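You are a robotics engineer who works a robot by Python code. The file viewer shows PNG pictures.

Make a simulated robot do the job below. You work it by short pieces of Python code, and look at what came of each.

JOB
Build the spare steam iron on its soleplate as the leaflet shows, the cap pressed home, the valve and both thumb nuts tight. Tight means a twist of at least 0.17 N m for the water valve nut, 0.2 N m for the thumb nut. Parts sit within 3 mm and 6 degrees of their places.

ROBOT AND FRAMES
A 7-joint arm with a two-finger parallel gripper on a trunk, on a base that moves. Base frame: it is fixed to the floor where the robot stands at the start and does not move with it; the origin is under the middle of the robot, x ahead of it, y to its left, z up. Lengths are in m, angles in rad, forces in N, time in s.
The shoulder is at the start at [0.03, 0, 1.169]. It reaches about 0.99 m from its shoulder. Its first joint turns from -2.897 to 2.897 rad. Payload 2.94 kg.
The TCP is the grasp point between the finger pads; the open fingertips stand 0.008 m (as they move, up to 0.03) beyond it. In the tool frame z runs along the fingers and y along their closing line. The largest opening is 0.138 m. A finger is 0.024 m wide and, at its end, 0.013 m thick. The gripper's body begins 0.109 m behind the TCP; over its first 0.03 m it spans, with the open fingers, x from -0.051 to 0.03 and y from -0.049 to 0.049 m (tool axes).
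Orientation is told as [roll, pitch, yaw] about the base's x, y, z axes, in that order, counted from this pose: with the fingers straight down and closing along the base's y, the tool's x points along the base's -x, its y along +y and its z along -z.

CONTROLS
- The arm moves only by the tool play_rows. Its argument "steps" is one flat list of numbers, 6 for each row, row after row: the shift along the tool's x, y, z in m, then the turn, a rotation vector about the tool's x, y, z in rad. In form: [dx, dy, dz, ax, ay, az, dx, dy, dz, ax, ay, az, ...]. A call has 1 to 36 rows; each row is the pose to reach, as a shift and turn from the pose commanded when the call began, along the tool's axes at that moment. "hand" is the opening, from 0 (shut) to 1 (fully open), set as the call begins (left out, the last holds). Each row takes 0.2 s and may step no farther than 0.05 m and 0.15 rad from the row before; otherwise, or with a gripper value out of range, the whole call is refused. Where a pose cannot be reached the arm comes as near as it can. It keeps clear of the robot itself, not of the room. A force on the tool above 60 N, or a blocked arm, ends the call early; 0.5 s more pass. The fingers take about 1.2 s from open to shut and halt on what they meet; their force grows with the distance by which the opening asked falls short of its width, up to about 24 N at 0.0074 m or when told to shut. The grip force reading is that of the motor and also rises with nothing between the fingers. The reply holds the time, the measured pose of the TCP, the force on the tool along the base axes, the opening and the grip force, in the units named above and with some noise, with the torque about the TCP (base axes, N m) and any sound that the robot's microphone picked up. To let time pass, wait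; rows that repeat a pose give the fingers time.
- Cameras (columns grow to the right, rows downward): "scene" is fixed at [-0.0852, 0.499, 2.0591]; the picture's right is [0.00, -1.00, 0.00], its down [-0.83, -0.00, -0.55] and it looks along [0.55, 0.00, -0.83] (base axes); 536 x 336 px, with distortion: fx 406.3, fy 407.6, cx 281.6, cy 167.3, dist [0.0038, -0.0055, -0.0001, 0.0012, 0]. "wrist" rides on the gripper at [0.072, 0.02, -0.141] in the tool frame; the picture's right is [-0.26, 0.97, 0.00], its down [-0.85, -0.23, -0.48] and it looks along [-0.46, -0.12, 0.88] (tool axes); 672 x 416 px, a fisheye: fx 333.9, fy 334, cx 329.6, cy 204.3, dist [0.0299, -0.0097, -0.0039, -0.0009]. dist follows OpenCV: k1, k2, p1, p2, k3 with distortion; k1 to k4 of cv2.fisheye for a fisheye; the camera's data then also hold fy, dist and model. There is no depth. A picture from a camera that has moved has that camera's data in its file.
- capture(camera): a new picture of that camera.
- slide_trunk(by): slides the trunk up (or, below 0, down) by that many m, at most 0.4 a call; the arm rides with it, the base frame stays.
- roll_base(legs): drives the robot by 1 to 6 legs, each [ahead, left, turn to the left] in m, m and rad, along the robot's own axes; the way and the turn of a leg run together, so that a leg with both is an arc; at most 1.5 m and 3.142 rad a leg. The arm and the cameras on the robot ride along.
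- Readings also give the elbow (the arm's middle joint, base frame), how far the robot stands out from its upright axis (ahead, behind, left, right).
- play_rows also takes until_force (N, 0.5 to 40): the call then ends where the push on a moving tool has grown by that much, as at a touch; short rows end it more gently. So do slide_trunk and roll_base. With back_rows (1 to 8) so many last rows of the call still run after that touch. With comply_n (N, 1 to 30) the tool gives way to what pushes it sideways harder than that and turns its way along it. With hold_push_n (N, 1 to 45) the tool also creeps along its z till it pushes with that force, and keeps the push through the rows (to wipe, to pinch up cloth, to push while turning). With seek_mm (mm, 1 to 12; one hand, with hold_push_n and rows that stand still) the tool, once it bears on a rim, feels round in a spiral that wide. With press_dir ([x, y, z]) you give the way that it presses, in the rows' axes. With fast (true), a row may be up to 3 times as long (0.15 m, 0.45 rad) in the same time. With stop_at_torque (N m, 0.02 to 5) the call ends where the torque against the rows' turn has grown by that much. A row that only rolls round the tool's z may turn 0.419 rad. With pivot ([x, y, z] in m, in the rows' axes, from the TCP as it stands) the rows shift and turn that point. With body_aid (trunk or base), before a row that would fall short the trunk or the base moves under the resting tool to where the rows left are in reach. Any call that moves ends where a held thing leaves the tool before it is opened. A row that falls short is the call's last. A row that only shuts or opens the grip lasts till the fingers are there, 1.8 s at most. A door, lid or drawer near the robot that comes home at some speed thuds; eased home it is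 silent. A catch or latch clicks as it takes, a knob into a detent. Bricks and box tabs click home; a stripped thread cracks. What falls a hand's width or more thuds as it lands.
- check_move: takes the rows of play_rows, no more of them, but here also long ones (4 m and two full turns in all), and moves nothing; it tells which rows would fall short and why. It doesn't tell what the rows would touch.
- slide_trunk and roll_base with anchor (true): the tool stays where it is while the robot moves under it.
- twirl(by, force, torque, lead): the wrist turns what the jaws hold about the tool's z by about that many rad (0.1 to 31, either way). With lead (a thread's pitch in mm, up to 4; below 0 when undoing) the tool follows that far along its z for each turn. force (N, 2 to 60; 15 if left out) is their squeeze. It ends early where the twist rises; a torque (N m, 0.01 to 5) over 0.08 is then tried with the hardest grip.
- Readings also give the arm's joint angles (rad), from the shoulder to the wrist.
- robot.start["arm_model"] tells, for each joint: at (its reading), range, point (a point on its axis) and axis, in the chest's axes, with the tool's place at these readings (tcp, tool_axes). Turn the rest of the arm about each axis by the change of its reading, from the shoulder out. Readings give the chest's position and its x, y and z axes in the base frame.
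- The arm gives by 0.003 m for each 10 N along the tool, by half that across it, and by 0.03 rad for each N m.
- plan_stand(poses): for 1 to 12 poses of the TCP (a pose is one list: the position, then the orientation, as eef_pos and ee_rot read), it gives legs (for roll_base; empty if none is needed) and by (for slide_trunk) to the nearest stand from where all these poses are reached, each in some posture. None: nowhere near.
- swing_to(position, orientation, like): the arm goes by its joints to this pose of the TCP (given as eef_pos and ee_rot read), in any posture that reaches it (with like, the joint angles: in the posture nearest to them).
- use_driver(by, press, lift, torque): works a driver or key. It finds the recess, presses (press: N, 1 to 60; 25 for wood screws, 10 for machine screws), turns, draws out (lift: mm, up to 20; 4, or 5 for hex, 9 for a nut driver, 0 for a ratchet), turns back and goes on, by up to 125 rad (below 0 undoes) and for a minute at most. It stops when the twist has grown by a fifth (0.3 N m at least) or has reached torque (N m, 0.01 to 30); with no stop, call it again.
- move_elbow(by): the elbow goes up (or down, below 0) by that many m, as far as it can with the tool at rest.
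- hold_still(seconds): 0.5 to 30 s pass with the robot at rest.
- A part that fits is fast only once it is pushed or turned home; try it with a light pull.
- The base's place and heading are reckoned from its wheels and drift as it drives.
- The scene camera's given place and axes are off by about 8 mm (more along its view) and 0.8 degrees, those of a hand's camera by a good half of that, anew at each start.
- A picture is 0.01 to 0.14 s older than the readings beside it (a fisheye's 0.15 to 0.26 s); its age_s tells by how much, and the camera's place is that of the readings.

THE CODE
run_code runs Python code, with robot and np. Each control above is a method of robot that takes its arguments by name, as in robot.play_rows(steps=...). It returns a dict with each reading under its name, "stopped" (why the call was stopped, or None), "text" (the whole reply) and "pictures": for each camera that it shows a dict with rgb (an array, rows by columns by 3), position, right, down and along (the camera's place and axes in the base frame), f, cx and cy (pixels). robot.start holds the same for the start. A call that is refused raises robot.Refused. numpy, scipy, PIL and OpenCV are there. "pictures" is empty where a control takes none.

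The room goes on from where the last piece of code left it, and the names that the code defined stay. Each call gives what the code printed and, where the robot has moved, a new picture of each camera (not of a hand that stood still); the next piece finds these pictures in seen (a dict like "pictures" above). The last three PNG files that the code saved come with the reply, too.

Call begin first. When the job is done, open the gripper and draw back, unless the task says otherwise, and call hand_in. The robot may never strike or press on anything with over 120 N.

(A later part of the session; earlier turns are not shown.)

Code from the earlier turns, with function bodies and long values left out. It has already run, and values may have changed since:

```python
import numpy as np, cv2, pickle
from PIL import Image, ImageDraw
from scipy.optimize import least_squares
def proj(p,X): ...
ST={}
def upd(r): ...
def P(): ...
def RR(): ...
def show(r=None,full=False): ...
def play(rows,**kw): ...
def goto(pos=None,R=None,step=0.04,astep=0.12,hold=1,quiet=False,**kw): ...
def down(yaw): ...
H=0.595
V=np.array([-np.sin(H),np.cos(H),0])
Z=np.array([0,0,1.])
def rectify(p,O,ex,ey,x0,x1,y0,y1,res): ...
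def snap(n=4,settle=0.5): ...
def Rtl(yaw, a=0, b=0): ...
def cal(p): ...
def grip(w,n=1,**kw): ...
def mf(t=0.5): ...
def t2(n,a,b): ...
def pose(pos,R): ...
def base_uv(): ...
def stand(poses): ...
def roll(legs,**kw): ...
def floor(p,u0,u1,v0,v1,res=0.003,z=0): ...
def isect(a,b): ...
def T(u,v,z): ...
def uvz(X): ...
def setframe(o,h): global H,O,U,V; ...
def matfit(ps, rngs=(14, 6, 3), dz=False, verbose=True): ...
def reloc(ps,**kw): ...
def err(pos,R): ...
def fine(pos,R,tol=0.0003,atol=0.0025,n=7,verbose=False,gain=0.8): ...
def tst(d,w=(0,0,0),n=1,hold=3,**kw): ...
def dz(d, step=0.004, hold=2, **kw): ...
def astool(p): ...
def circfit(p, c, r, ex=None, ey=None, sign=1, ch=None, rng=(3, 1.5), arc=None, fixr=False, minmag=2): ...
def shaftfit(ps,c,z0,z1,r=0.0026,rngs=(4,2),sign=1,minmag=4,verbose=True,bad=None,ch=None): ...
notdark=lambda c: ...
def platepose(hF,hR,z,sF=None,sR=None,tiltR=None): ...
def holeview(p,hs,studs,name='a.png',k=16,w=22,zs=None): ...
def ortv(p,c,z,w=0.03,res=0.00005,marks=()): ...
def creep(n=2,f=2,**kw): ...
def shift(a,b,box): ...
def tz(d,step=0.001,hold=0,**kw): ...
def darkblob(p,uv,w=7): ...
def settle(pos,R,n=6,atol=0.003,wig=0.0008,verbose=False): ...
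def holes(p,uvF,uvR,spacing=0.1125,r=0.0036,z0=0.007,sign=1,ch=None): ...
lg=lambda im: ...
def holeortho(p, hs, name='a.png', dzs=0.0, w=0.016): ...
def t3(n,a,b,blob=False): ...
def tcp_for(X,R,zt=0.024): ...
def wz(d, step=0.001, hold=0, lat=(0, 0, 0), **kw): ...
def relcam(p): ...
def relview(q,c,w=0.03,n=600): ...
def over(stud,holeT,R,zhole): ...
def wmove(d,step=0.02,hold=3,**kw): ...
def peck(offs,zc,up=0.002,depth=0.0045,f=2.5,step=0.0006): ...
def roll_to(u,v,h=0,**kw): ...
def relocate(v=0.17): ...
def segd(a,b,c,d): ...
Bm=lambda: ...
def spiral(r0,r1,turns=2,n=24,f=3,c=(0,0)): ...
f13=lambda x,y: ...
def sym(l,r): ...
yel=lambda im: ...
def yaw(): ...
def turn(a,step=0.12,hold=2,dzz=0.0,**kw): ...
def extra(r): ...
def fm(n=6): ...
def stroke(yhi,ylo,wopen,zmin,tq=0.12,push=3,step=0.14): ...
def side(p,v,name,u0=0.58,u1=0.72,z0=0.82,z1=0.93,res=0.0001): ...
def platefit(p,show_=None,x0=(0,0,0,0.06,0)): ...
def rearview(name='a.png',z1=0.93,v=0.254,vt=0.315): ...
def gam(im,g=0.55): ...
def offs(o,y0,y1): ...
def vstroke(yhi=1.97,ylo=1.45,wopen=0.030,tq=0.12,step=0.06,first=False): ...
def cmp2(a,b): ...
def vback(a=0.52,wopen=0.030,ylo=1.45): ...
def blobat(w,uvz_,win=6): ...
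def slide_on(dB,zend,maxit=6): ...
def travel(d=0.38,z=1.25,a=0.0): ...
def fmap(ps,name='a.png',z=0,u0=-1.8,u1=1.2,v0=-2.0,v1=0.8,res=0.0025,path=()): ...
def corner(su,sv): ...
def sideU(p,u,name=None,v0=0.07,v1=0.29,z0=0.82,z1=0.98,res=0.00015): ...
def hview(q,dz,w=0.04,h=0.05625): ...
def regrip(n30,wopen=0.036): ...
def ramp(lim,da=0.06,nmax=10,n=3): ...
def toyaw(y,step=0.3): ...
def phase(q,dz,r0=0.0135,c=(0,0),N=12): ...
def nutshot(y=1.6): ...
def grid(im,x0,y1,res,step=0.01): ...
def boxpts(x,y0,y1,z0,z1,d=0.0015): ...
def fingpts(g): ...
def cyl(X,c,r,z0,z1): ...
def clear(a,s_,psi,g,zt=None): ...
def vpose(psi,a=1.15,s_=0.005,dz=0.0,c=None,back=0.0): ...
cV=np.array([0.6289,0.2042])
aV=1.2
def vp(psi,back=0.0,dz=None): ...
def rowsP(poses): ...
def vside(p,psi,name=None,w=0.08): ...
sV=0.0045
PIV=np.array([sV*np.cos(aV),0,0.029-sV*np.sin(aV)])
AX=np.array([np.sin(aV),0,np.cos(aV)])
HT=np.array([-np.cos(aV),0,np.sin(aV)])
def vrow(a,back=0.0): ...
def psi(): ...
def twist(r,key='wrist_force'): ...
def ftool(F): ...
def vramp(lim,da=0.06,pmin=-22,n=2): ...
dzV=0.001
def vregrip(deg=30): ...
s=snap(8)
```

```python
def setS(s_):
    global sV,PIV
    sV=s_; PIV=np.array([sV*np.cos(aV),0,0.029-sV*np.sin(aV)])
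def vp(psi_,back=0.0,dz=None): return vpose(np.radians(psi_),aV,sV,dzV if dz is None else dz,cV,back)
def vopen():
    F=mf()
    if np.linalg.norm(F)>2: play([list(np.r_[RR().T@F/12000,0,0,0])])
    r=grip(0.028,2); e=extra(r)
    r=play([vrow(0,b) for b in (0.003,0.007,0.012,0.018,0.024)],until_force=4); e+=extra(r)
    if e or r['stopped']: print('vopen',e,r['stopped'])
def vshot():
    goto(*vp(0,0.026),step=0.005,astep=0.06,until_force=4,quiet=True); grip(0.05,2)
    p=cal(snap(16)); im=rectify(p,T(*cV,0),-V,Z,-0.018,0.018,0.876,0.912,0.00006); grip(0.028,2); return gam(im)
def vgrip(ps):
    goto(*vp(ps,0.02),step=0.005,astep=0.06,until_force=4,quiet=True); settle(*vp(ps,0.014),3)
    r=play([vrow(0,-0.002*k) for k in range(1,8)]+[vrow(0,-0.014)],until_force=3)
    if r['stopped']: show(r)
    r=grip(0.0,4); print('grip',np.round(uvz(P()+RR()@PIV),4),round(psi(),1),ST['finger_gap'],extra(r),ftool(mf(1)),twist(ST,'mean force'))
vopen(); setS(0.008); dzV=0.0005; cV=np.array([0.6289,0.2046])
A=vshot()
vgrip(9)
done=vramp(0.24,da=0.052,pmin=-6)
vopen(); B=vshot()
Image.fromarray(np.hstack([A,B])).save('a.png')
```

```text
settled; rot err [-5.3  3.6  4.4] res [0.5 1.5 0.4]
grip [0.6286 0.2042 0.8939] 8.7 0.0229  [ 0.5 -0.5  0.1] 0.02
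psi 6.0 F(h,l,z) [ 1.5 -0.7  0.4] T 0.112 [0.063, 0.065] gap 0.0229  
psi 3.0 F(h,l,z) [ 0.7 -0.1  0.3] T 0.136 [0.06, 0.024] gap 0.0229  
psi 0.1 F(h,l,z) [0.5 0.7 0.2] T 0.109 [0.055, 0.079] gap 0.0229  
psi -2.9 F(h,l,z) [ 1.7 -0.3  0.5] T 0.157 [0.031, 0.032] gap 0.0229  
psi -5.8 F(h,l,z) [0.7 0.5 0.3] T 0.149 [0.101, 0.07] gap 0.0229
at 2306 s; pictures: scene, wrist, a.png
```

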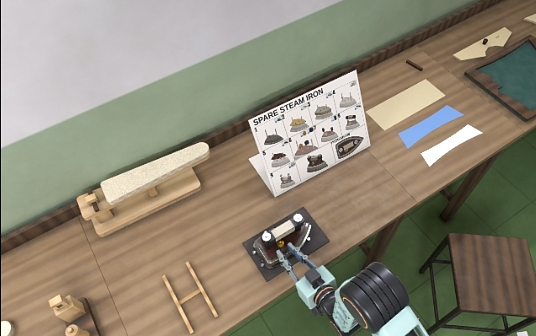

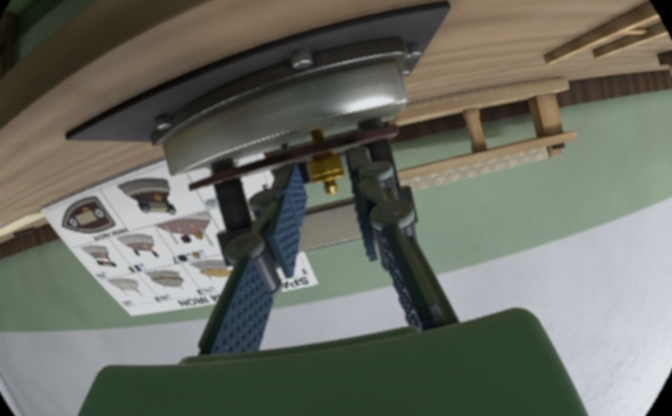

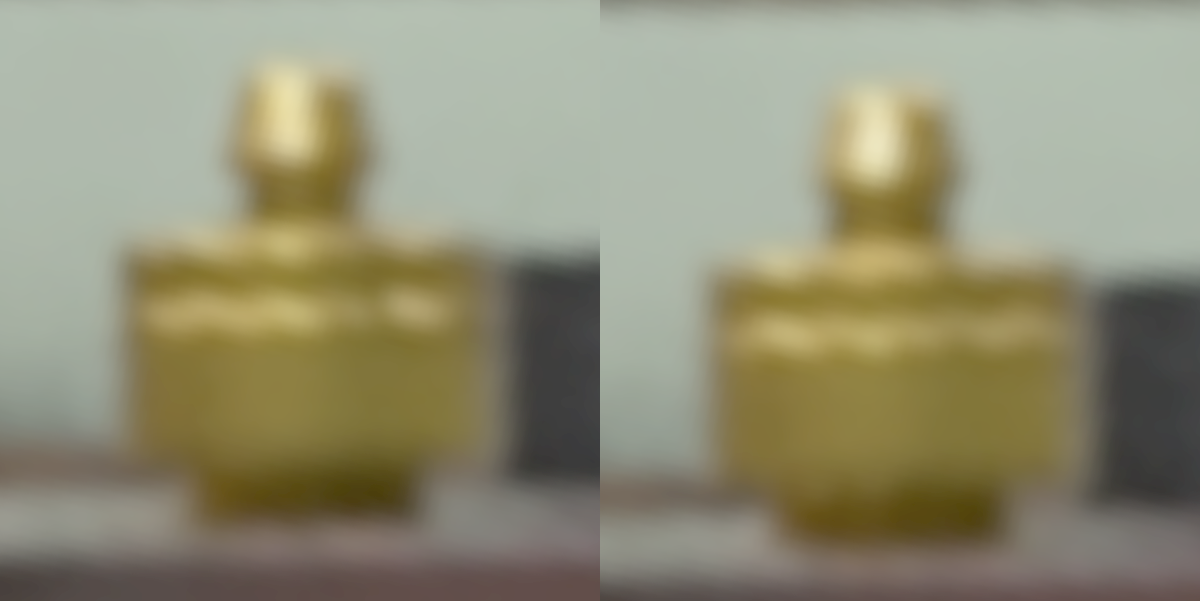

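```python
vgrip(-6)
done=vramp(0.22,da=0.052,pmin=-21)
if not done:
    vopen(); vgrip(psi()+30); done=vramp(0.22,da=0.058,pmin=-21)
```

```text
settled; rot err [ 1.7 -0.4  4.9] res [-0.1  0.5  0.2]
grip [0.6304 0.2042 0.8924] -6.4 0.0228  [0.3 1.8 0.4] -0.034
psi -9.1 F(h,l,z) [0.8 0.9 0. ] T 0.016 [0.023, 0.034] gap 0.0228  
psi -12.0 F(h,l,z) [3.  1.8 0. ] T 0.075 [0.056, 0.095] gap 0.0228  
psi -15.0 F(h,l,z) [2.6 0.8 0.2] T 0.045 [0.05, -0.009] gap 0.0228  
psi -17.9 F(h,l,z) [2.5 0.2 0.3] T 0.098 [0.045, 0.017] gap 0.0223  
psi -21.0 F(h,l,z) [ 4.6  0.1 -0.1] T 0.116 [0.076, 0.091] gap 0.0223  
settled; rot err [-0.9  0.6  2.5] res [ 1.3 -0.3 -0.7]
grip [0.6295 0.205  0.8932] 8.8 0.0227  [-0.2 -2.1 -0. ] 0.01
psi 5.7 F(h,l,z) [ 0.2 -3.   0.3] T 0.145 [0.092, 0.09] gap 0.0227  
psi 2.1 F(h,l,z) [ 0.5 -0.9  0.3] T 0.151 [0.074, 0.04] gap 0.0227  
psi -0.8 F(h,l,z) [ 0.3 -0.   0.3] T 0.105 [0.094, 0.067] gap 0.0227  
psi -4.4 F(h,l,z) [0.3 0.3 0.3] T 0.1 [0.055, 0.035] gap 0.0227  
psi -7.7 F(h,l,z) [ 2.5 -0.6  0. ] T 0.071 [0.035, 0.009] gap 0.0227  
psi -10.9 F(h,l,z) [ 3.  -0.5  0.6] T 0.075 [0.007, 0.051] gap 0.0227  
psi -14.3 F(h,l,z) [2.7 0.1 0. ] T 0.06 [-0.003, 0.041] gap 0.0227  
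psi -17.5 F(h,l,z) [ 4.2 -0.5 -0.4] T 0.083 [0.052, 0.016] gap 0.0227  
psi -21.0 F(h,l,z) [ 2.7 -0.9  0.3] T 0.107 [0.007, -0.002] gap 0.0222
at 2355 s; pictures: scene, wrist
```

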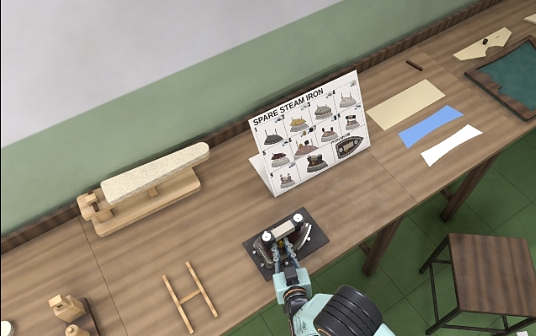

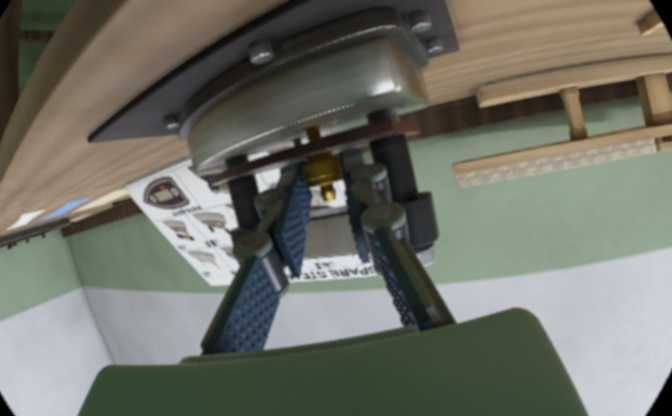

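```python
def vtop():
    goto(*vp(0,0.06,0.004),step=0.008,astep=0.06,until_force=4,quiet=True)
    goto(T(0.54,0.21,1.02),Rtl(H,0.8),step=0.02,quiet=True)
    goto(T(0.58,0.29,1.03),down(H+0.8),quiet=True)
    goto(T(0.635,0.305,1.0),down(H+1.57),quiet=True)
    goto(T(0.635,0.305,0.92),down(H+1.57),step=0.01,until_force=3,quiet=True)
    s=snap(20); q=relcam(s); c=cV-uvz(P())[:2]; dz=0.896-P()[2]
    goto(T(0.635,0.305,1.01),down(H+1.57),step=0.02,quiet=True)
    goto(T(0.58,0.29,1.03),down(H+0.8),quiet=True)
    goto(T(0.54,0.21,1.02),Rtl(H,0.8),quiet=True)
    p,R=vp(0,0.06,0.004); goto(p+Z*0.04,R,step=0.02,quiet=True); goto(p,R,step=0.01,until_force=4,quiet=True)
    return q,c,dz
vopen()
t1=vtop(); q,c,dz=t1
Image.fromarray(gam(relview(q,[*c,dz],0.04))).save('a.png')
Image.fromarray(gam(relview(q,[*(c+[0.02,-0.02]),dz],0.12))).save('b.png')
```

```text
at 2381 s; pictures: scene, wrist, a.png, b.png
```

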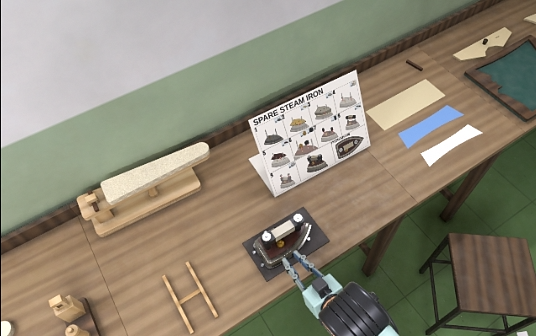

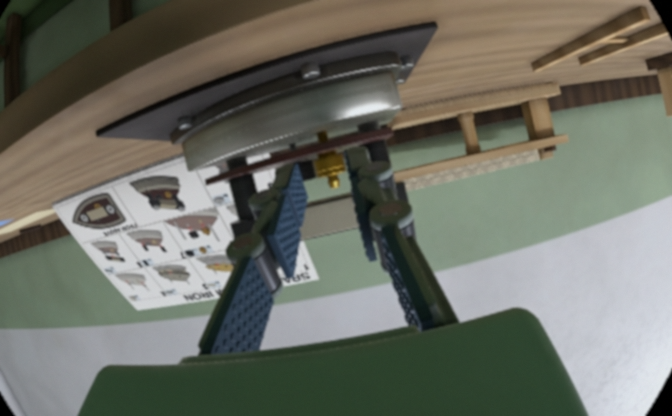

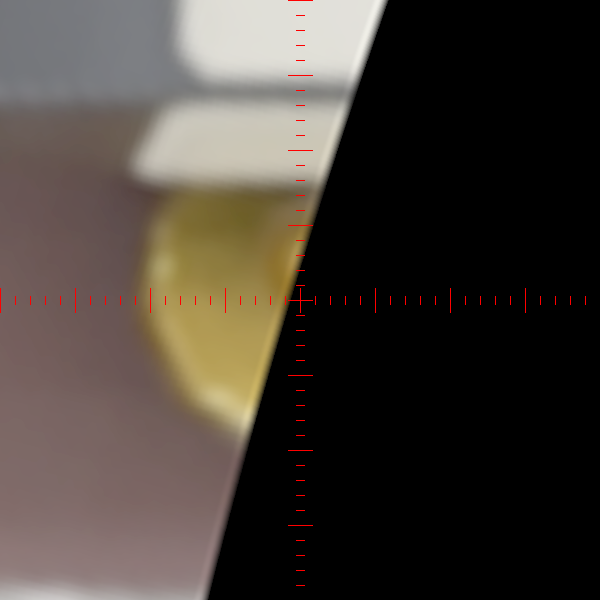

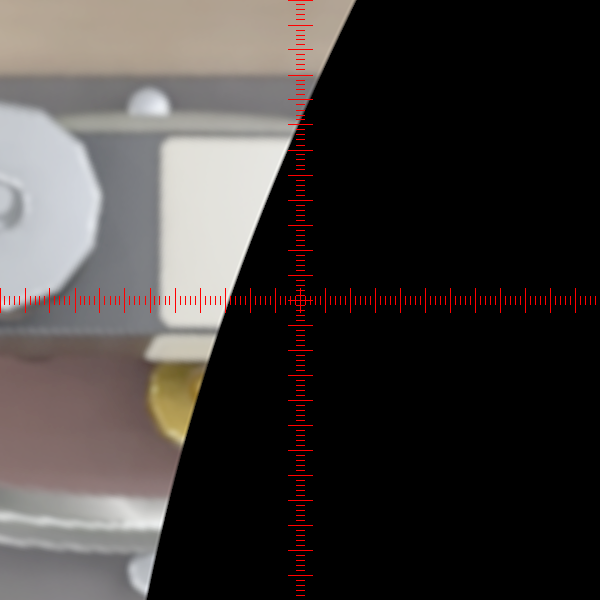

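```python
def vtop():
    goto(*vp(0,0.06,0.004),step=0.008,astep=0.06,until_force=4,quiet=True)
    goto(T(0.55,0.23,1.0),Rtl(H,0.7),step=0.02,quiet=True)
    goto(T(0.565,0.25,1.0),down(H+1.57),quiet=True)
    goto(T(0.568,0.25,0.91),down(H+1.57),step=0.012,until_force=3,quiet=True)
    s=snap(20); q=relcam(s); c=cV-uvz(P())[:2]; dz=0.896-P()[2]
    goto(T(0.565,0.25,1.0),down(H+1.57),step=0.02,quiet=True)
    goto(T(0.55,0.23,1.0),Rtl(H,0.7),quiet=True)
    p,R=vp(0,0.06,0.004); goto(p+Z*0.04,R,step=0.02,quiet=True); goto(p,R,step=0.01,until_force=4,quiet=True)
    return q,c,dz
t1=vtop(); q,c,dz=t1
Image.fromarray(gam(relview(q,[*c,dz],0.036,900))).save('a.png')
```

```text
at 2400 s; pictures: scene, wrist, a.png
```

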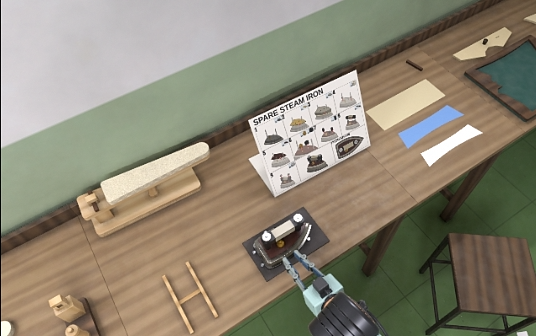

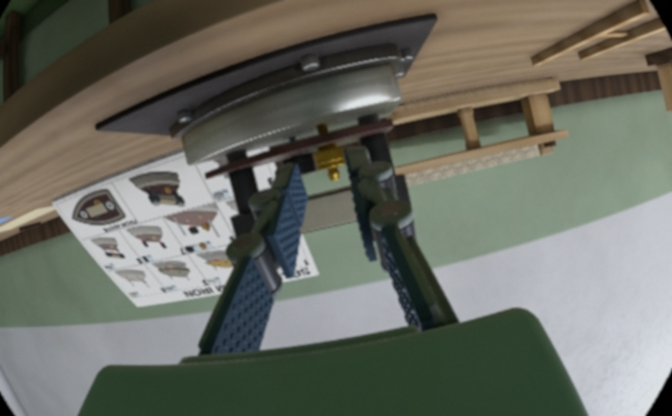

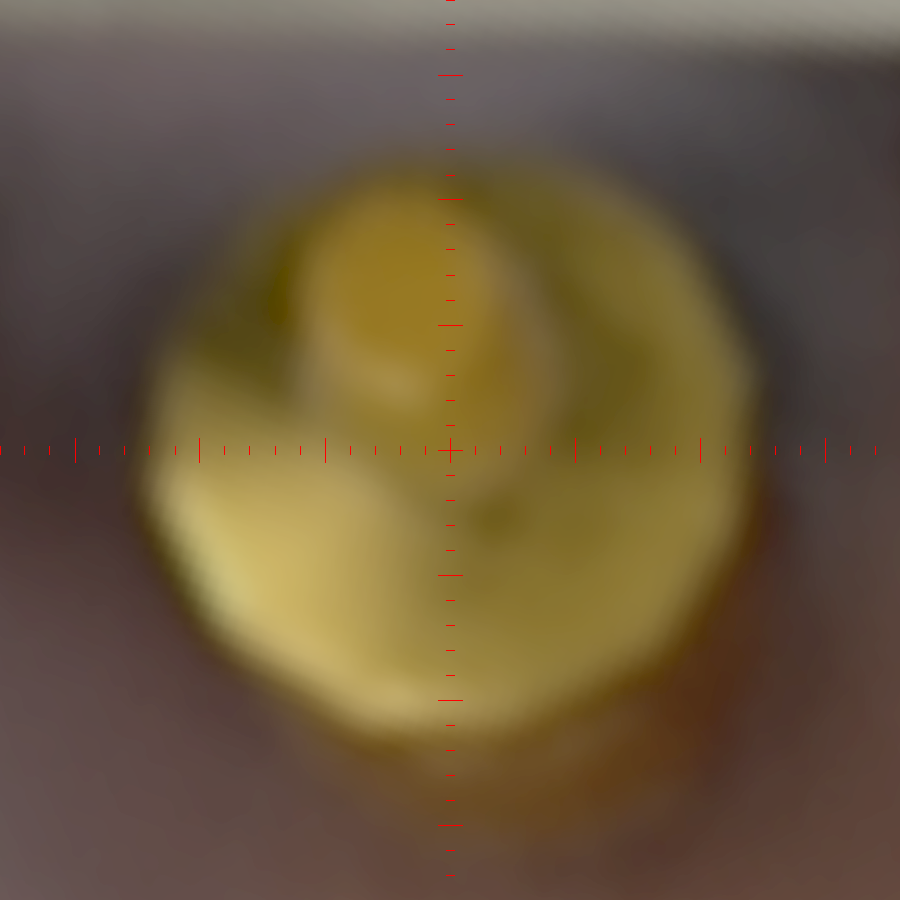

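```python
def vphase(t):
    q,c,dz=t
    ang=np.linspace(0,2*np.pi,360,endpoint=False); rs=np.arange(0.0095,0.015,0.00005); c=np.array(c,float); N=12
    for it in range(3):
        X=np.stack([c[0]+rs[None]*np.cos(ang)[:,None],c[1]+rs[None]*np.sin(ang)[:,None],np.full((360,len(rs)),dz)],-1)
        uv=proj(q,X.reshape(-1,3)).reshape(360,len(rs),2).astype(np.float32)
        im=cv2.remap(q['rgb'].astype(np.float32),uv[...,0],uv[...,1],cv2.INTER_CUBIC); im=im[...,1]
        g=-np.gradient(cv2.GaussianBlur(im,(0,0),3),axis=1); w=np.clip(g-0.5*g.max(1,keepdims=True),0,None)+1e-9
        re=(w*rs).sum(1)/w.sum(1); wt=np.clip(g.max(1),0,None)
        A=np.c_[np.ones(360),np.cos(ang),np.sin(ang),np.cos(2*ang),np.sin(2*ang),np.cos(3*ang),np.sin(3*ang),np.cos(4*ang),np.sin(4*ang),np.cos(N*ang),np.sin(N*ang)]
        so=least_squares(lambda x:(A@x-re*1000)*wt/wt.mean(),np.r_[12,np.zeros(10)],loss='soft_l1',f_scale=0.1).x
        c=c+so[1:3]/1000
    d=np.degrees(np.arctan2(so[10],so[9]))/N
    return dict(r=round(float(so[0]),2),amp=round(float(np.hypot(*so[9:])),3),vertex=round(float(d),1),flat=round(float((d+30)%30-15),1))
print(vphase(t1))
vgrip(-1.5)
done=vramp(0.20,da=0.035,pmin=-20)
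```

```text
{'r': 11.28, 'amp': 0.088, 'vertex': 11.4, 'flat': -3.6}
settled; rot err [-4.2 -2.   3.6] res [ 0.3 -0.6  0.9]
grip [0.6287 0.2031 0.8943] -1.7 0.0229  [0.8 1.  0.1] 0.031
psi -3.3 F(h,l,z) [0.3 1.1 3.4] T 0.196 [0.122, 0.026] gap 0.0229  
psi -5.4 F(h,l,z) [2.2 0.2 2.6] T 0.148 [0.095, 0.076] gap 0.0229  
psi -7.6 F(h,l,z) [0.9 0.4 1.2] T 0.068 [0.056, 0.051] gap 0.0229  
psi -9.7 F(h,l,z) [ 2.1 -0.5  2.7] T 0.074 [0.101, 0.01] gap 0.0229  
psi -11.7 F(h,l,z) [ 2.8 -0.4  2.7] T 0.098 [0.096, 0.048] gap 0.0229  
psi -13.3 F(h,l,z) [3.2 0.1 1.1] T 0.06 [0.039, 0.067] gap 0.0229  
psi -15.4 F(h,l,z) [ 3.  -0.1  1.2] T 0.039 [0.092, 0.052] gap 0.0229  
psi -17.4 F(h,l,z) [2.9 0.5 1. ] T 0.078 [0.038, 0.054] gap 0.0229  
psi -19.6 F(h,l,z) [2.6 0.1 0.6] T 0.07 [0.072, -0.005] gap 0.0229
at 2429 s; pictures: scene, wrist
```

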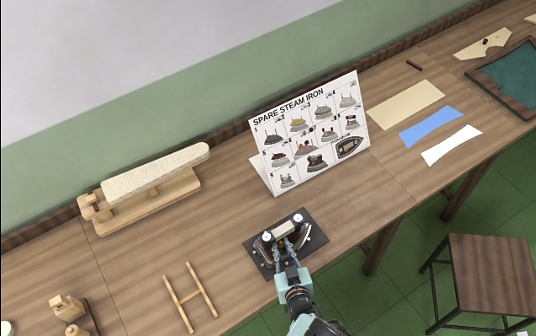

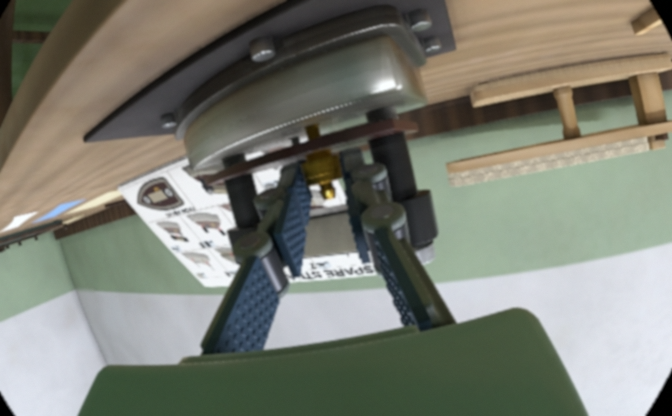

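```python
vopen(); t2=vtop(); print(vphase(t2))
Image.fromarray(np.hstack([gam(relview(t[0],[*t[1],t[2]],0.036,700)) for t in (t1,t2)])).save('a.png')
```

```text
{'r': 11.21, 'amp': 0.086, 'vertex': 10.4, 'flat': -4.6}
at 2453 s; pictures: scene, wrist, a.png
```

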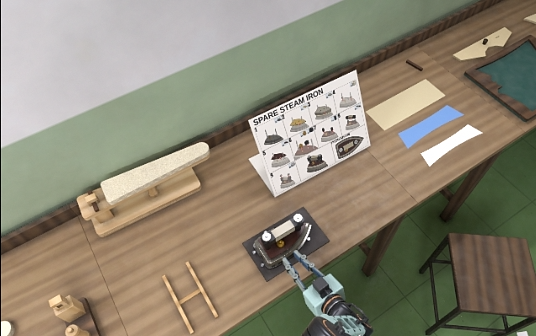

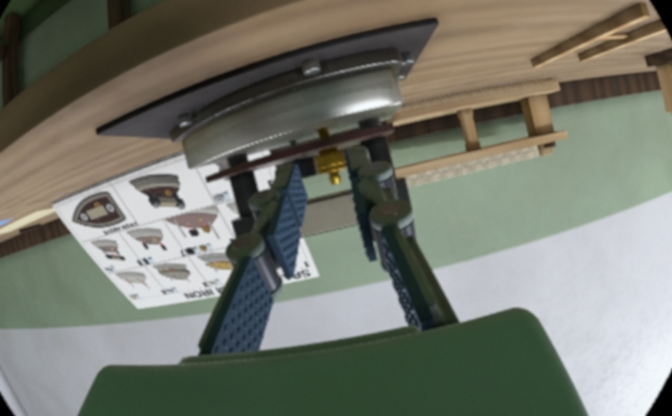

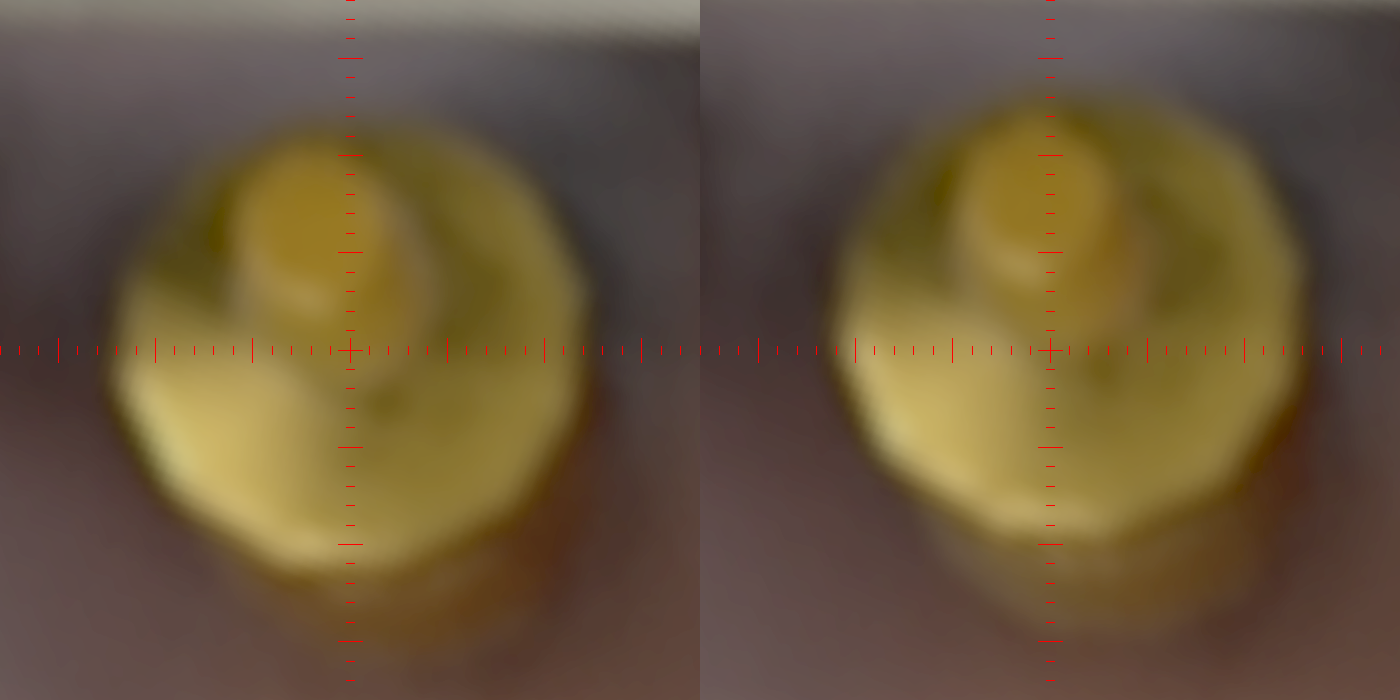

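```python
def fingpts(g):
    th=np.linspace(0,2*np.pi,32); xs=np.linspace(-0.017,0.017,18)
    K=np.array([[x,g/2+0.015+0.008*np.cos(t),-0.038+0.008*np.sin(t)] for x in xs for t in th])
    A=np.vstack([boxpts(0.012,g/2,g/2+0.0135,-0.036,0),K,boxpts(0.014,g/2,g/2+0.021,-0.10,-0.038)]); return np.vstack([A,A*[1,-1,1]])
for a in (0.45,0.55,0.65,0.75):
    for s_ in (0,0.002,0.004):
        print(a,s_,'cover+3',round((0.896-(0.8817+0.012*np.sin(a)+(0.0031-s_)*np.tan(a)))*1000,1),*[(p,clear(a,s_,np.radians(p),0.023).tolist()) for p in (-20,-12,-5,5,12)], 'open',clear(a,s_,np.radians(-3),0.027).tolist())
```

```text
0.45 0 cover+3 7.6 (-20, [-8.0, 3.9, 14.8]) (-12, [-4.1, 3.0, 12.1]) (-5, [-0.6, 2.5, 9.2]) (5, [-0.6, 3.8, 5.3]) (12, [-4.1, 5.8, 3.3]) open [0.2, 0.9, 8.2]
0.45 0.002 cover+3 8.5 (-20, [-9.6, 3.1, 12.8]) (-12, [-6.0, 3.0, 10.1]) (-5, [-2.6, 1.8, 7.2]) (5, [-2.6, 2.2, 3.5]) (12, [-6.0, 4.0, 1.8]) open [-1.8, -0.2, 6.2]
0.45 0.004 cover+3 9.5 (-20, [-11.0, 2.3, 10.8]) (-12, [-7.5, 3.0, 8.1]) (-5, [-4.6, 1.4, 5.2]) (5, [-4.6, 0.8, 1.7]) (12, [-7.5, 2.2, 0.3]) open [-3.8, -0.9, 4.2]
0.55 0 cover+3 6.1 (-20, [-4.8, 4.2, 15.4]) (-12, [-0.7, 3.1, 12.7]) (-5, [2.8, 2.7, 9.8]) (5, [2.8, 4.2, 5.9]) (12, [-0.7, 6.4, 3.8]) open [3.7, 1.2, 8.8]
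0.55 0.002 cover+3 7.4 (-20, [-6.7, 4.2, 13.4]) (-12, [-2.6, 3.0, 10.7]) (-5, [0.8, 1.9, 7.8]) (5, [0.8, 2.7, 4.0]) (12, [-2.6, 4.5, 2.2]) open [1.7, 0.1, 6.8]
0.55 0.004 cover+3 8.6 (-20, [-8.3, 4.0, 11.4]) (-12, [-4.6, 3.0, 8.7]) (-5, [-1.2, 1.4, 5.8]) (5, [-1.2, 1.2, 2.2]) (12, [-4.6, 2.7, 0.7]) open [-0.3, -0.7, 4.8]
0.65 0 cover+3 4.7 (-20, [-1.5, 4.2, 16.1]) (-12, [2.7, 3.1, 13.4]) (-5, [5.8, 3.0, 10.5]) (5, [5.8, 4.8, 6.5]) (12, [2.7, 7.0, 4.4]) open [6.4, 1.6, 9.5]
0.65 0.002 cover+3 6.2 (-20, [-3.4, 4.2, 14.1]) (-12, [0.8, 3.0, 11.4]) (-5, [4.3, 2.2, 8.5]) (5, [4.3, 3.2, 4.7]) (12, [0.8, 5.1, 2.8]) open [4.8, 0.4, 7.5]
0.65 0.004 cover+3 7.7 (-20, [-5.2, 4.2, 12.1]) (-12, [-1.2, 3.0, 9.4]) (-5, [2.3, 1.6, 6.5]) (5, [2.3, 1.7, 2.9]) (12, [-1.2, 3.3, 1.4]) open [3.1, -0.5, 5.5]
0.75 0 cover+3 3.2 (-20, [1.8, 4.2, 17.1]) (-12, [4.9, 3.3, 14.4]) (-5, [7.1, 3.4, 11.5]) (5, [7.1, 5.4, 7.7]) (12, [4.9, 7.8, 5.6]) open [7.7, 2.2, 10.5]
0.75 0.002 cover+3 5.1 (-20, [-0.1, 4.2, 15.1]) (-12, [3.4, 3.0, 12.4]) (-5, [5.7, 2.5, 9.6]) (5, [5.7, 3.8, 5.9]) (12, [3.4, 5.9, 4.2]) open [6.3, 0.9, 8.6]
0.75 0.004 cover+3 7.0 (-20, [-2.0, 4.2, 13.1]) (-12, [2.0, 3.0, 10.5]) (-5, [4.2, 1.8, 7.6]) (5, [4.2, 2.2, 4.3]) (12, [2.0, 4.0, 3.0]) open [4.8, -0.2, 6.7]
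at 2453 s; pictures: none, as the robot has not moved
```

```python
def setA(a,s_):
    global aV,AX,HT
    aV=a; AX=np.array([np.sin(a),0,np.cos(a)]); HT=np.array([-np.cos(a),0,np.sin(a)]); setS(s_)
def vgrip(ps,lat=-0.0005):
    L=V*lat
    p,R=vp(ps,0.02); goto(p+L,R,step=0.005,astep=0.06,until_force=4,quiet=True); p,R=vp(ps,0.014); settle(p+L,R,4)
    r=play([vrow(0,-0.002*k) for k in range(1,8)]+[vrow(0,-0.014)],until_force=3)
    if r['stopped']: show(r)
    r=grip(0.0,4); F=mf(1); print('grip',np.round(uvz(P()+RR()@PIV),4),round(psi(),1),ST['finger_gap'],extra(r),ftool(F),twist(ST,'mean force'))
    if np.linalg.norm(F)>2: play([list(np.r_[RR().T@F/12000,0,0,0])]); print(ftool(mf(1)))
p,R=vp(0,0.06,0.004); goto(p+Z*0.03,R,step=0.01,quiet=True)
setA(0.62,0.002); cV=np.array([0.6291,0.2044]); dzV=0.0
p,R=vp(-2,0.045,0.02); goto(p,R,step=0.01,astep=0.08,until_force=4,quiet=True)
print(ST['finger_gap'])
vgrip(-2)
s=snap(8); vside(cal(s),np.radians(psi()),'a.png');
done=vramp(0.24,da=0.022,pmin=-11)
```

```text
0.0277
settled; rot err [ 6.9  4.4 -2.2] res [ 0.2   0.25 -0.45]
grip [0.6294 0.2048 0.8885] -1.8 0.0229  [-0.3  2.7  0. ] 0.03
[0.8 2.4 0.1]
psi -3.1 F(h,l,z) [1.2 2.7 0.1] T 0.097 [0.05, 0.1] gap 0.0229  
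psi -4.4 F(h,l,z) [0.5 2.4 0.1] T 0.079 [0.06, 0.077] gap 0.0233  
psi -5.6 F(h,l,z) [1.2 2.  0. ] T 0.103 [0.135, 0.075] gap 0.0233  
psi -6.6 F(h,l,z) [-0.3  0.9  0. ] T 0.07 [0.124, 0.059] gap 0.0233  
psi -8.3 F(h,l,z) [-1.1 -0.3 -0.1] T 0.102 [0.093, 0.086] gap 0.0233  
psi -9.4 F(h,l,z) [-0.1  0.3 -0.1] T 0.11 [0.096, 0.084] gap 0.0227  
psi -10.5 F(h,l,z) [ 0.4 -0.1  0.3] T 0.135 [0.088, 0.094] gap 0.0227
at 2484 s; pictures: scene, wrist, a.png
```

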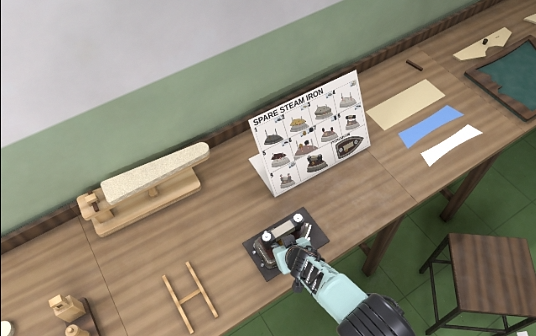

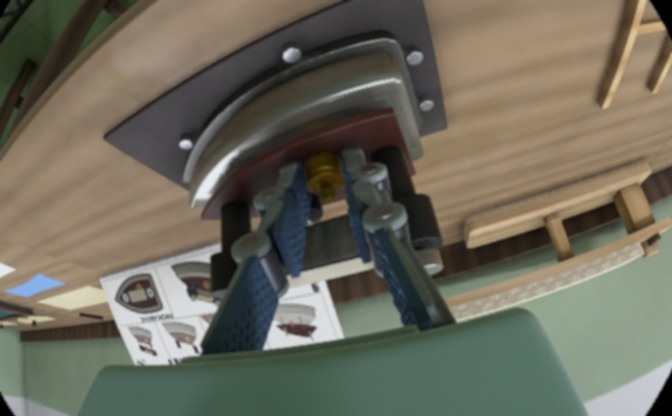

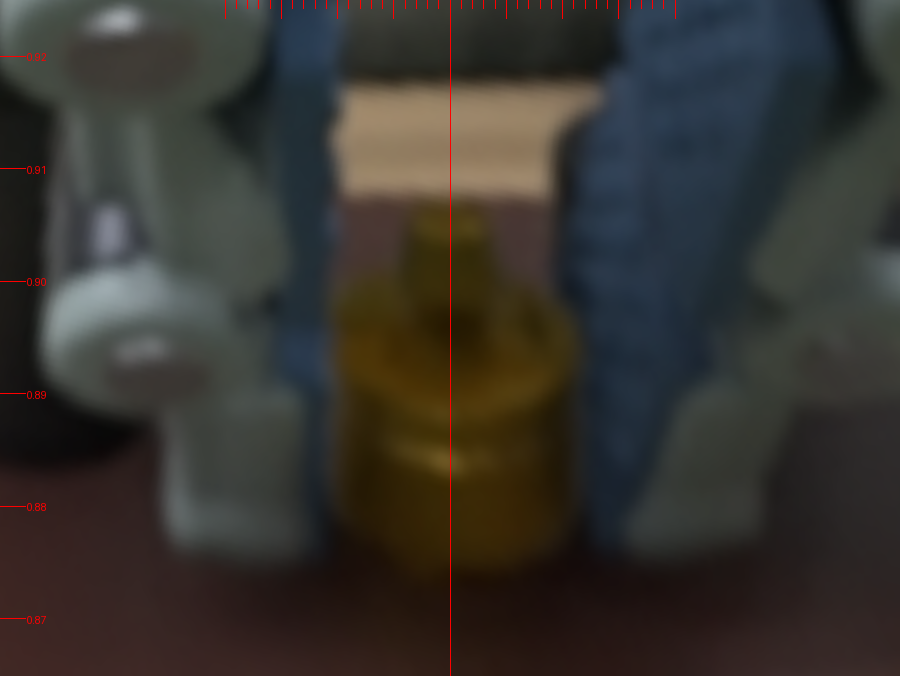

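```python
play([vrow(-0.02),vrow(-0.02)]) if False else None
vopen()
setA(0.70,0.002)
vgrip(13,lat=0.0)
done=vramp(0.26,da=0.03,pmin=-12.5)
```

```text
settled; rot err [-1.8 -0.2 -5.5] res [-0.4   0.6  -0.45]
grip [0.6281 0.2051 0.8887] 13.0 0.0229  [ 0.3 -0.9 -0.1] 0.005
psi 11.6 F(h,l,z) [-1.5 -1.2  0. ] T 0.147 [0.078, 0.081] gap 0.0229  
psi 9.7 F(h,l,z) [-0.6 -0.1  0.1] T 0.185 [0.085, 0.107] gap 0.0229  
psi 7.8 F(h,l,z) [-1.5 -0.8 -3.3] T 0.11 [0.109, 0.088] gap 0.0229  
psi 6.2 F(h,l,z) [-0.6 -2.3 -0.1] T 0.172 [0.068, 0.08] gap 0.0229  
psi 4.4 F(h,l,z) [ 1.  -2.  -0.3] T 0.174 [0.116, 0.071] gap 0.0229  
psi 2.8 F(h,l,z) [ 1.6 -2.4 -0.1] T 0.162 [0.081, 0.108] gap 0.0229  
psi 1.1 F(h,l,z) [ 1.7 -2.4 -0. ] T 0.16 [0.041, 0.049] gap 0.0229  
psi -0.5 F(h,l,z) [ 1.2 -1.4 -0. ] T 0.148 [0.124, 0.094] gap 0.0229  
psi -2.4 F(h,l,z) [ 1.4 -1.2 -0.2] T 0.175 [0.102, 0.058] gap 0.0229  
psi -3.9 F(h,l,z) [-0.6 -0.8  0. ] T 0.121 [0.099, 0.057] gap 0.0229  
psi -5.7 F(h,l,z) [ 1.4 -1.4 -0. ] T 0.146 [0.123, 0.045] gap 0.0229  
psi -7.7 F(h,l,z) [ 1.6 -1.6  0.1] T 0.098 [0.068, 0.086] gap 0.0229  
psi -9.1 F(h,l,z) [ 1.4 -1.5  0.2] T 0.112 [0.071, 0.038] gap 0.023  
psi -10.9 F(h,l,z) [ 1.6 -1.2  0.1] T 0.131 [0.085, 0.093] gap 0.023  
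psi -12.3 F(h,l,z) [ 1.6 -0.4  0. ] T 0.055 [0.115, 0.008] gap 0.023
at 2523 s; pictures: scene, wrist
```

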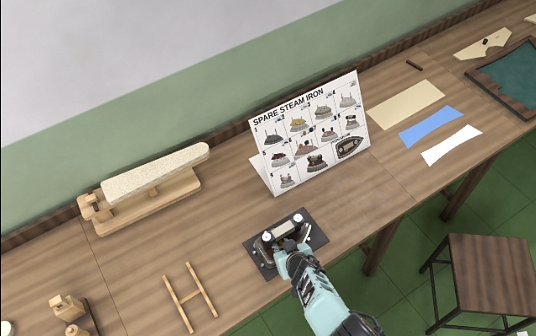

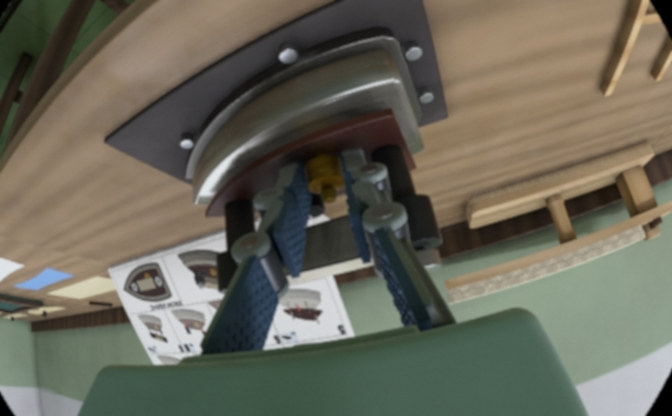

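```python
vopen(); t3=vtop(); print(vphase(t3))
Image.fromarray(np.hstack([gam(relview(t[0],[*t[1],t[2]],0.036,700)) for t in (t2,t3)])).save('a.png')
```

```text
{'r': 11.25, 'amp': 0.091, 'vertex': 2.8, 'flat': -12.2}
at 2546 s; pictures: scene, wrist, a.png
```

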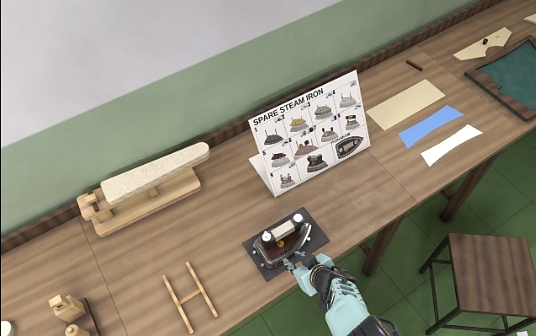

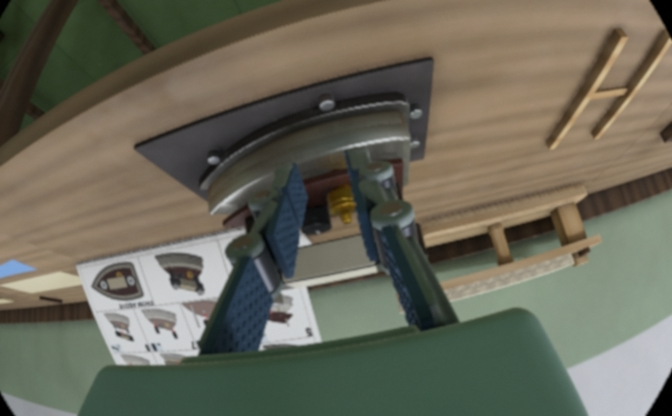

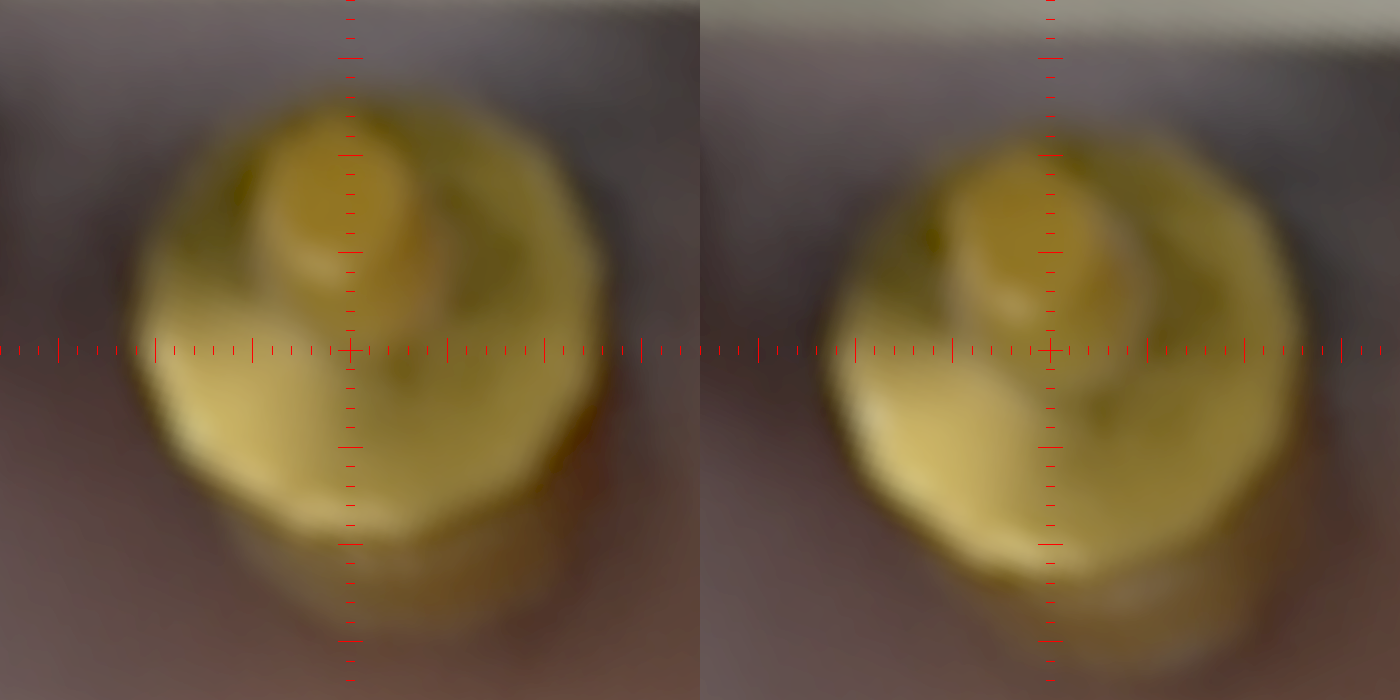

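```python
def vslow(pmin=-12.5,da=0.07,n=34,lim=0.2,nh=2):
    while psi()-np.degrees(da)*0.5>pmin:
        d=min(da,np.radians(psi()-pmin))
        r=play([vrow(d*(k+1)/n) for k in range(n)]); e=extra(r); m0=twist(r)
        a=[upd(robot.hold_still(seconds=0.5)) for i in range(nh)]; ms=[twist(x,'mean force') for x in a]; e+=''.join(extra(x) for x in a)
        F=np.mean([x['mean force'] for x in a],0)
        print('psi',round(psi(),1),'F(h,l,z)',ftool(F),'T',m0,ms,'gap',ST['finger_gap'],e,r['stopped'] or '')
        if np.mean(ms)>lim or r['stopped'] or 'heard' in e or np.linalg.norm(F)>12: return True
        if np.linalg.norm(F)>3.5: play([list(np.r_[RR().T@F/12000,0,0,0])])
    return False
vgrip(12,lat=0.0)
done=vslow()
vopen(); t4=vtop(); print(vphase(t4))
Image.fromarray(np.hstack([gam(relview(t[0],[*t[1],t[2]],0.036,700)) for t in (t3,t4)])).save('a.png')
```

```text
settled; rot err [1.7 2.7 0.9] res [-0.5  -0.15 -0.55]
t 2552.9 pos [0.5088, 0.4564, 0.9112] rot [-0.004, -0.701, 0.692] F [-0.4, 0.3, -0.1] M [-0.02, 0.0, 0.0] gap 0.0279 gf 0.0 stop stopped in row 4: the force on the tool changed by as much as was asked; the commanded pose now lies on the row's line, as far along as the tool got
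    joints allow a turn about the tool's z of: [5.585, -5.061] | stopped in row 4: the force on the tool changed by as much as was asked; the commanded pose now lies on the row's line, as far along as the tool got
grip [0.6187 0.2022 0.8896] 12.3 0.023  [ 0.2  2.4 -0. ] 0.07
[ 0.3  2.7 -0. ]
psi 8.4 F(h,l,z) [-2.6  2.3 -0. ] T 0.067 [0.063, 0.09] gap 0.023  
psi 4.8 F(h,l,z) [-1.8  3.1  0.1] T 0.113 [0.086, 0.132] gap 0.023  
psi 0.4 F(h,l,z) [-3.6  4.2 -0. ] T -0.024 [0.038, 0.023] gap 0.0218  
psi -3.5 F(h,l,z) [-9.   2.6  7.1] T 0.065 [0.061, 0.052] gap 0.0001  
psi -5.9 F(h,l,z) [-3.5  0.7  1.4] T -0.012 [0.037, 0.031] gap 0.0001  stopped in row 19: the held thing left the tool; the commanded pose is now the measured one
{'r': 11.26, 'amp': 0.066, 'vertex': 2.1, 'flat': -12.9}
at 2618 s; pictures: scene, wrist, a.png
```

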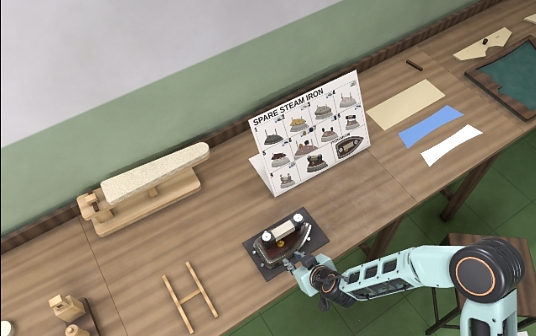

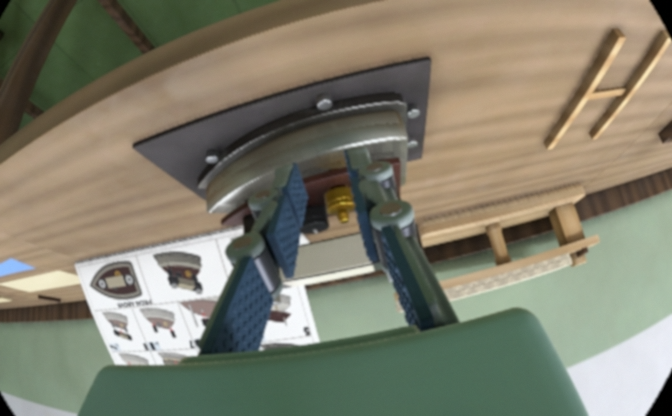

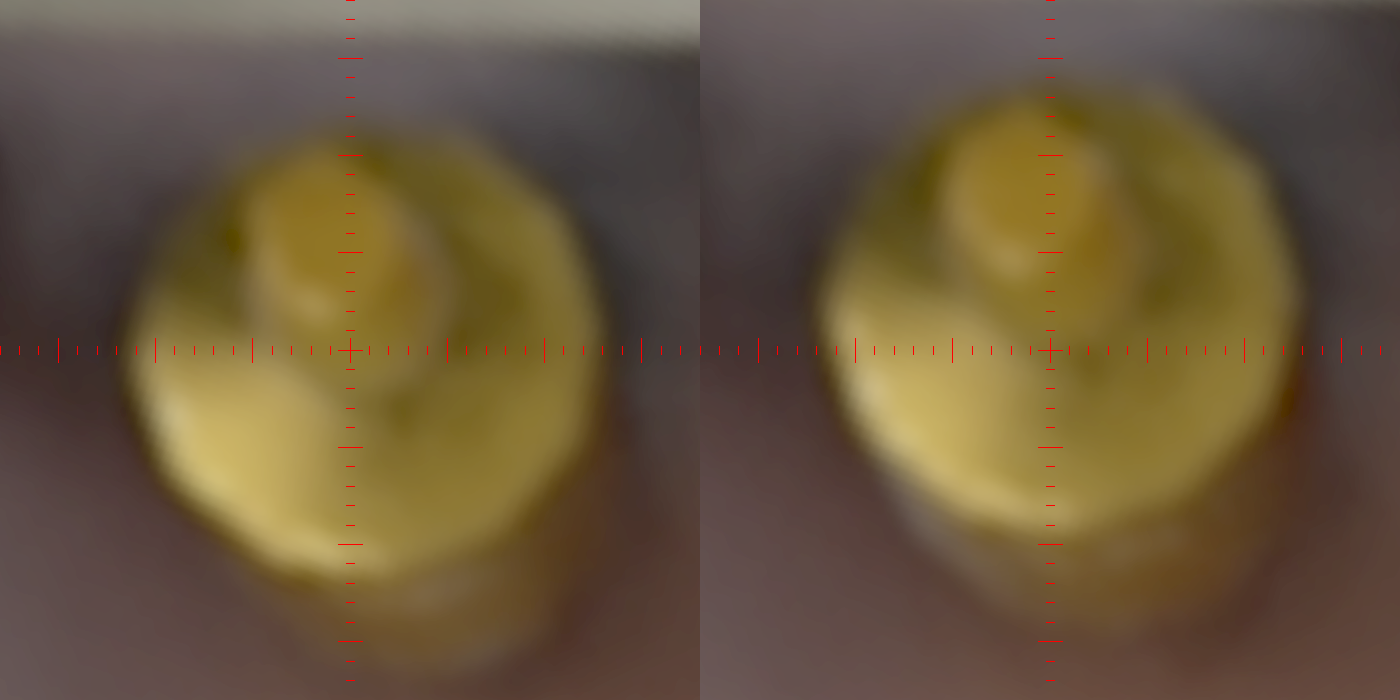

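```python
print(ST['joint angles'],np.round(uvz(ST['elbow']),3),ST['trunk travel left (down, up)'],ST['finger_gap'],base_uv())
p,R=vp(0,0.06,0.004); goto(p+Z*0.04,R,step=0.02,quiet=True)
r=upd(robot.move_elbow(by=0.3)); print(r['stopped'],ST['joint angles'],np.round(uvz(ST['elbow']),3))
```

```text
[0.677, 0.803, 0.737, 2.147, -2.41, 0.531, 2.101] [0.218 0.061 1.403] [-0.392, 0.062] 0.028 [-0.0472  0.2023  0.0541]
None [0.483, 0.592, 0.504, 2.161, -2.47, 0.339, 2.321] [0.193 0.122 1.452]
at 2620 s; pictures: scene, wrist
```

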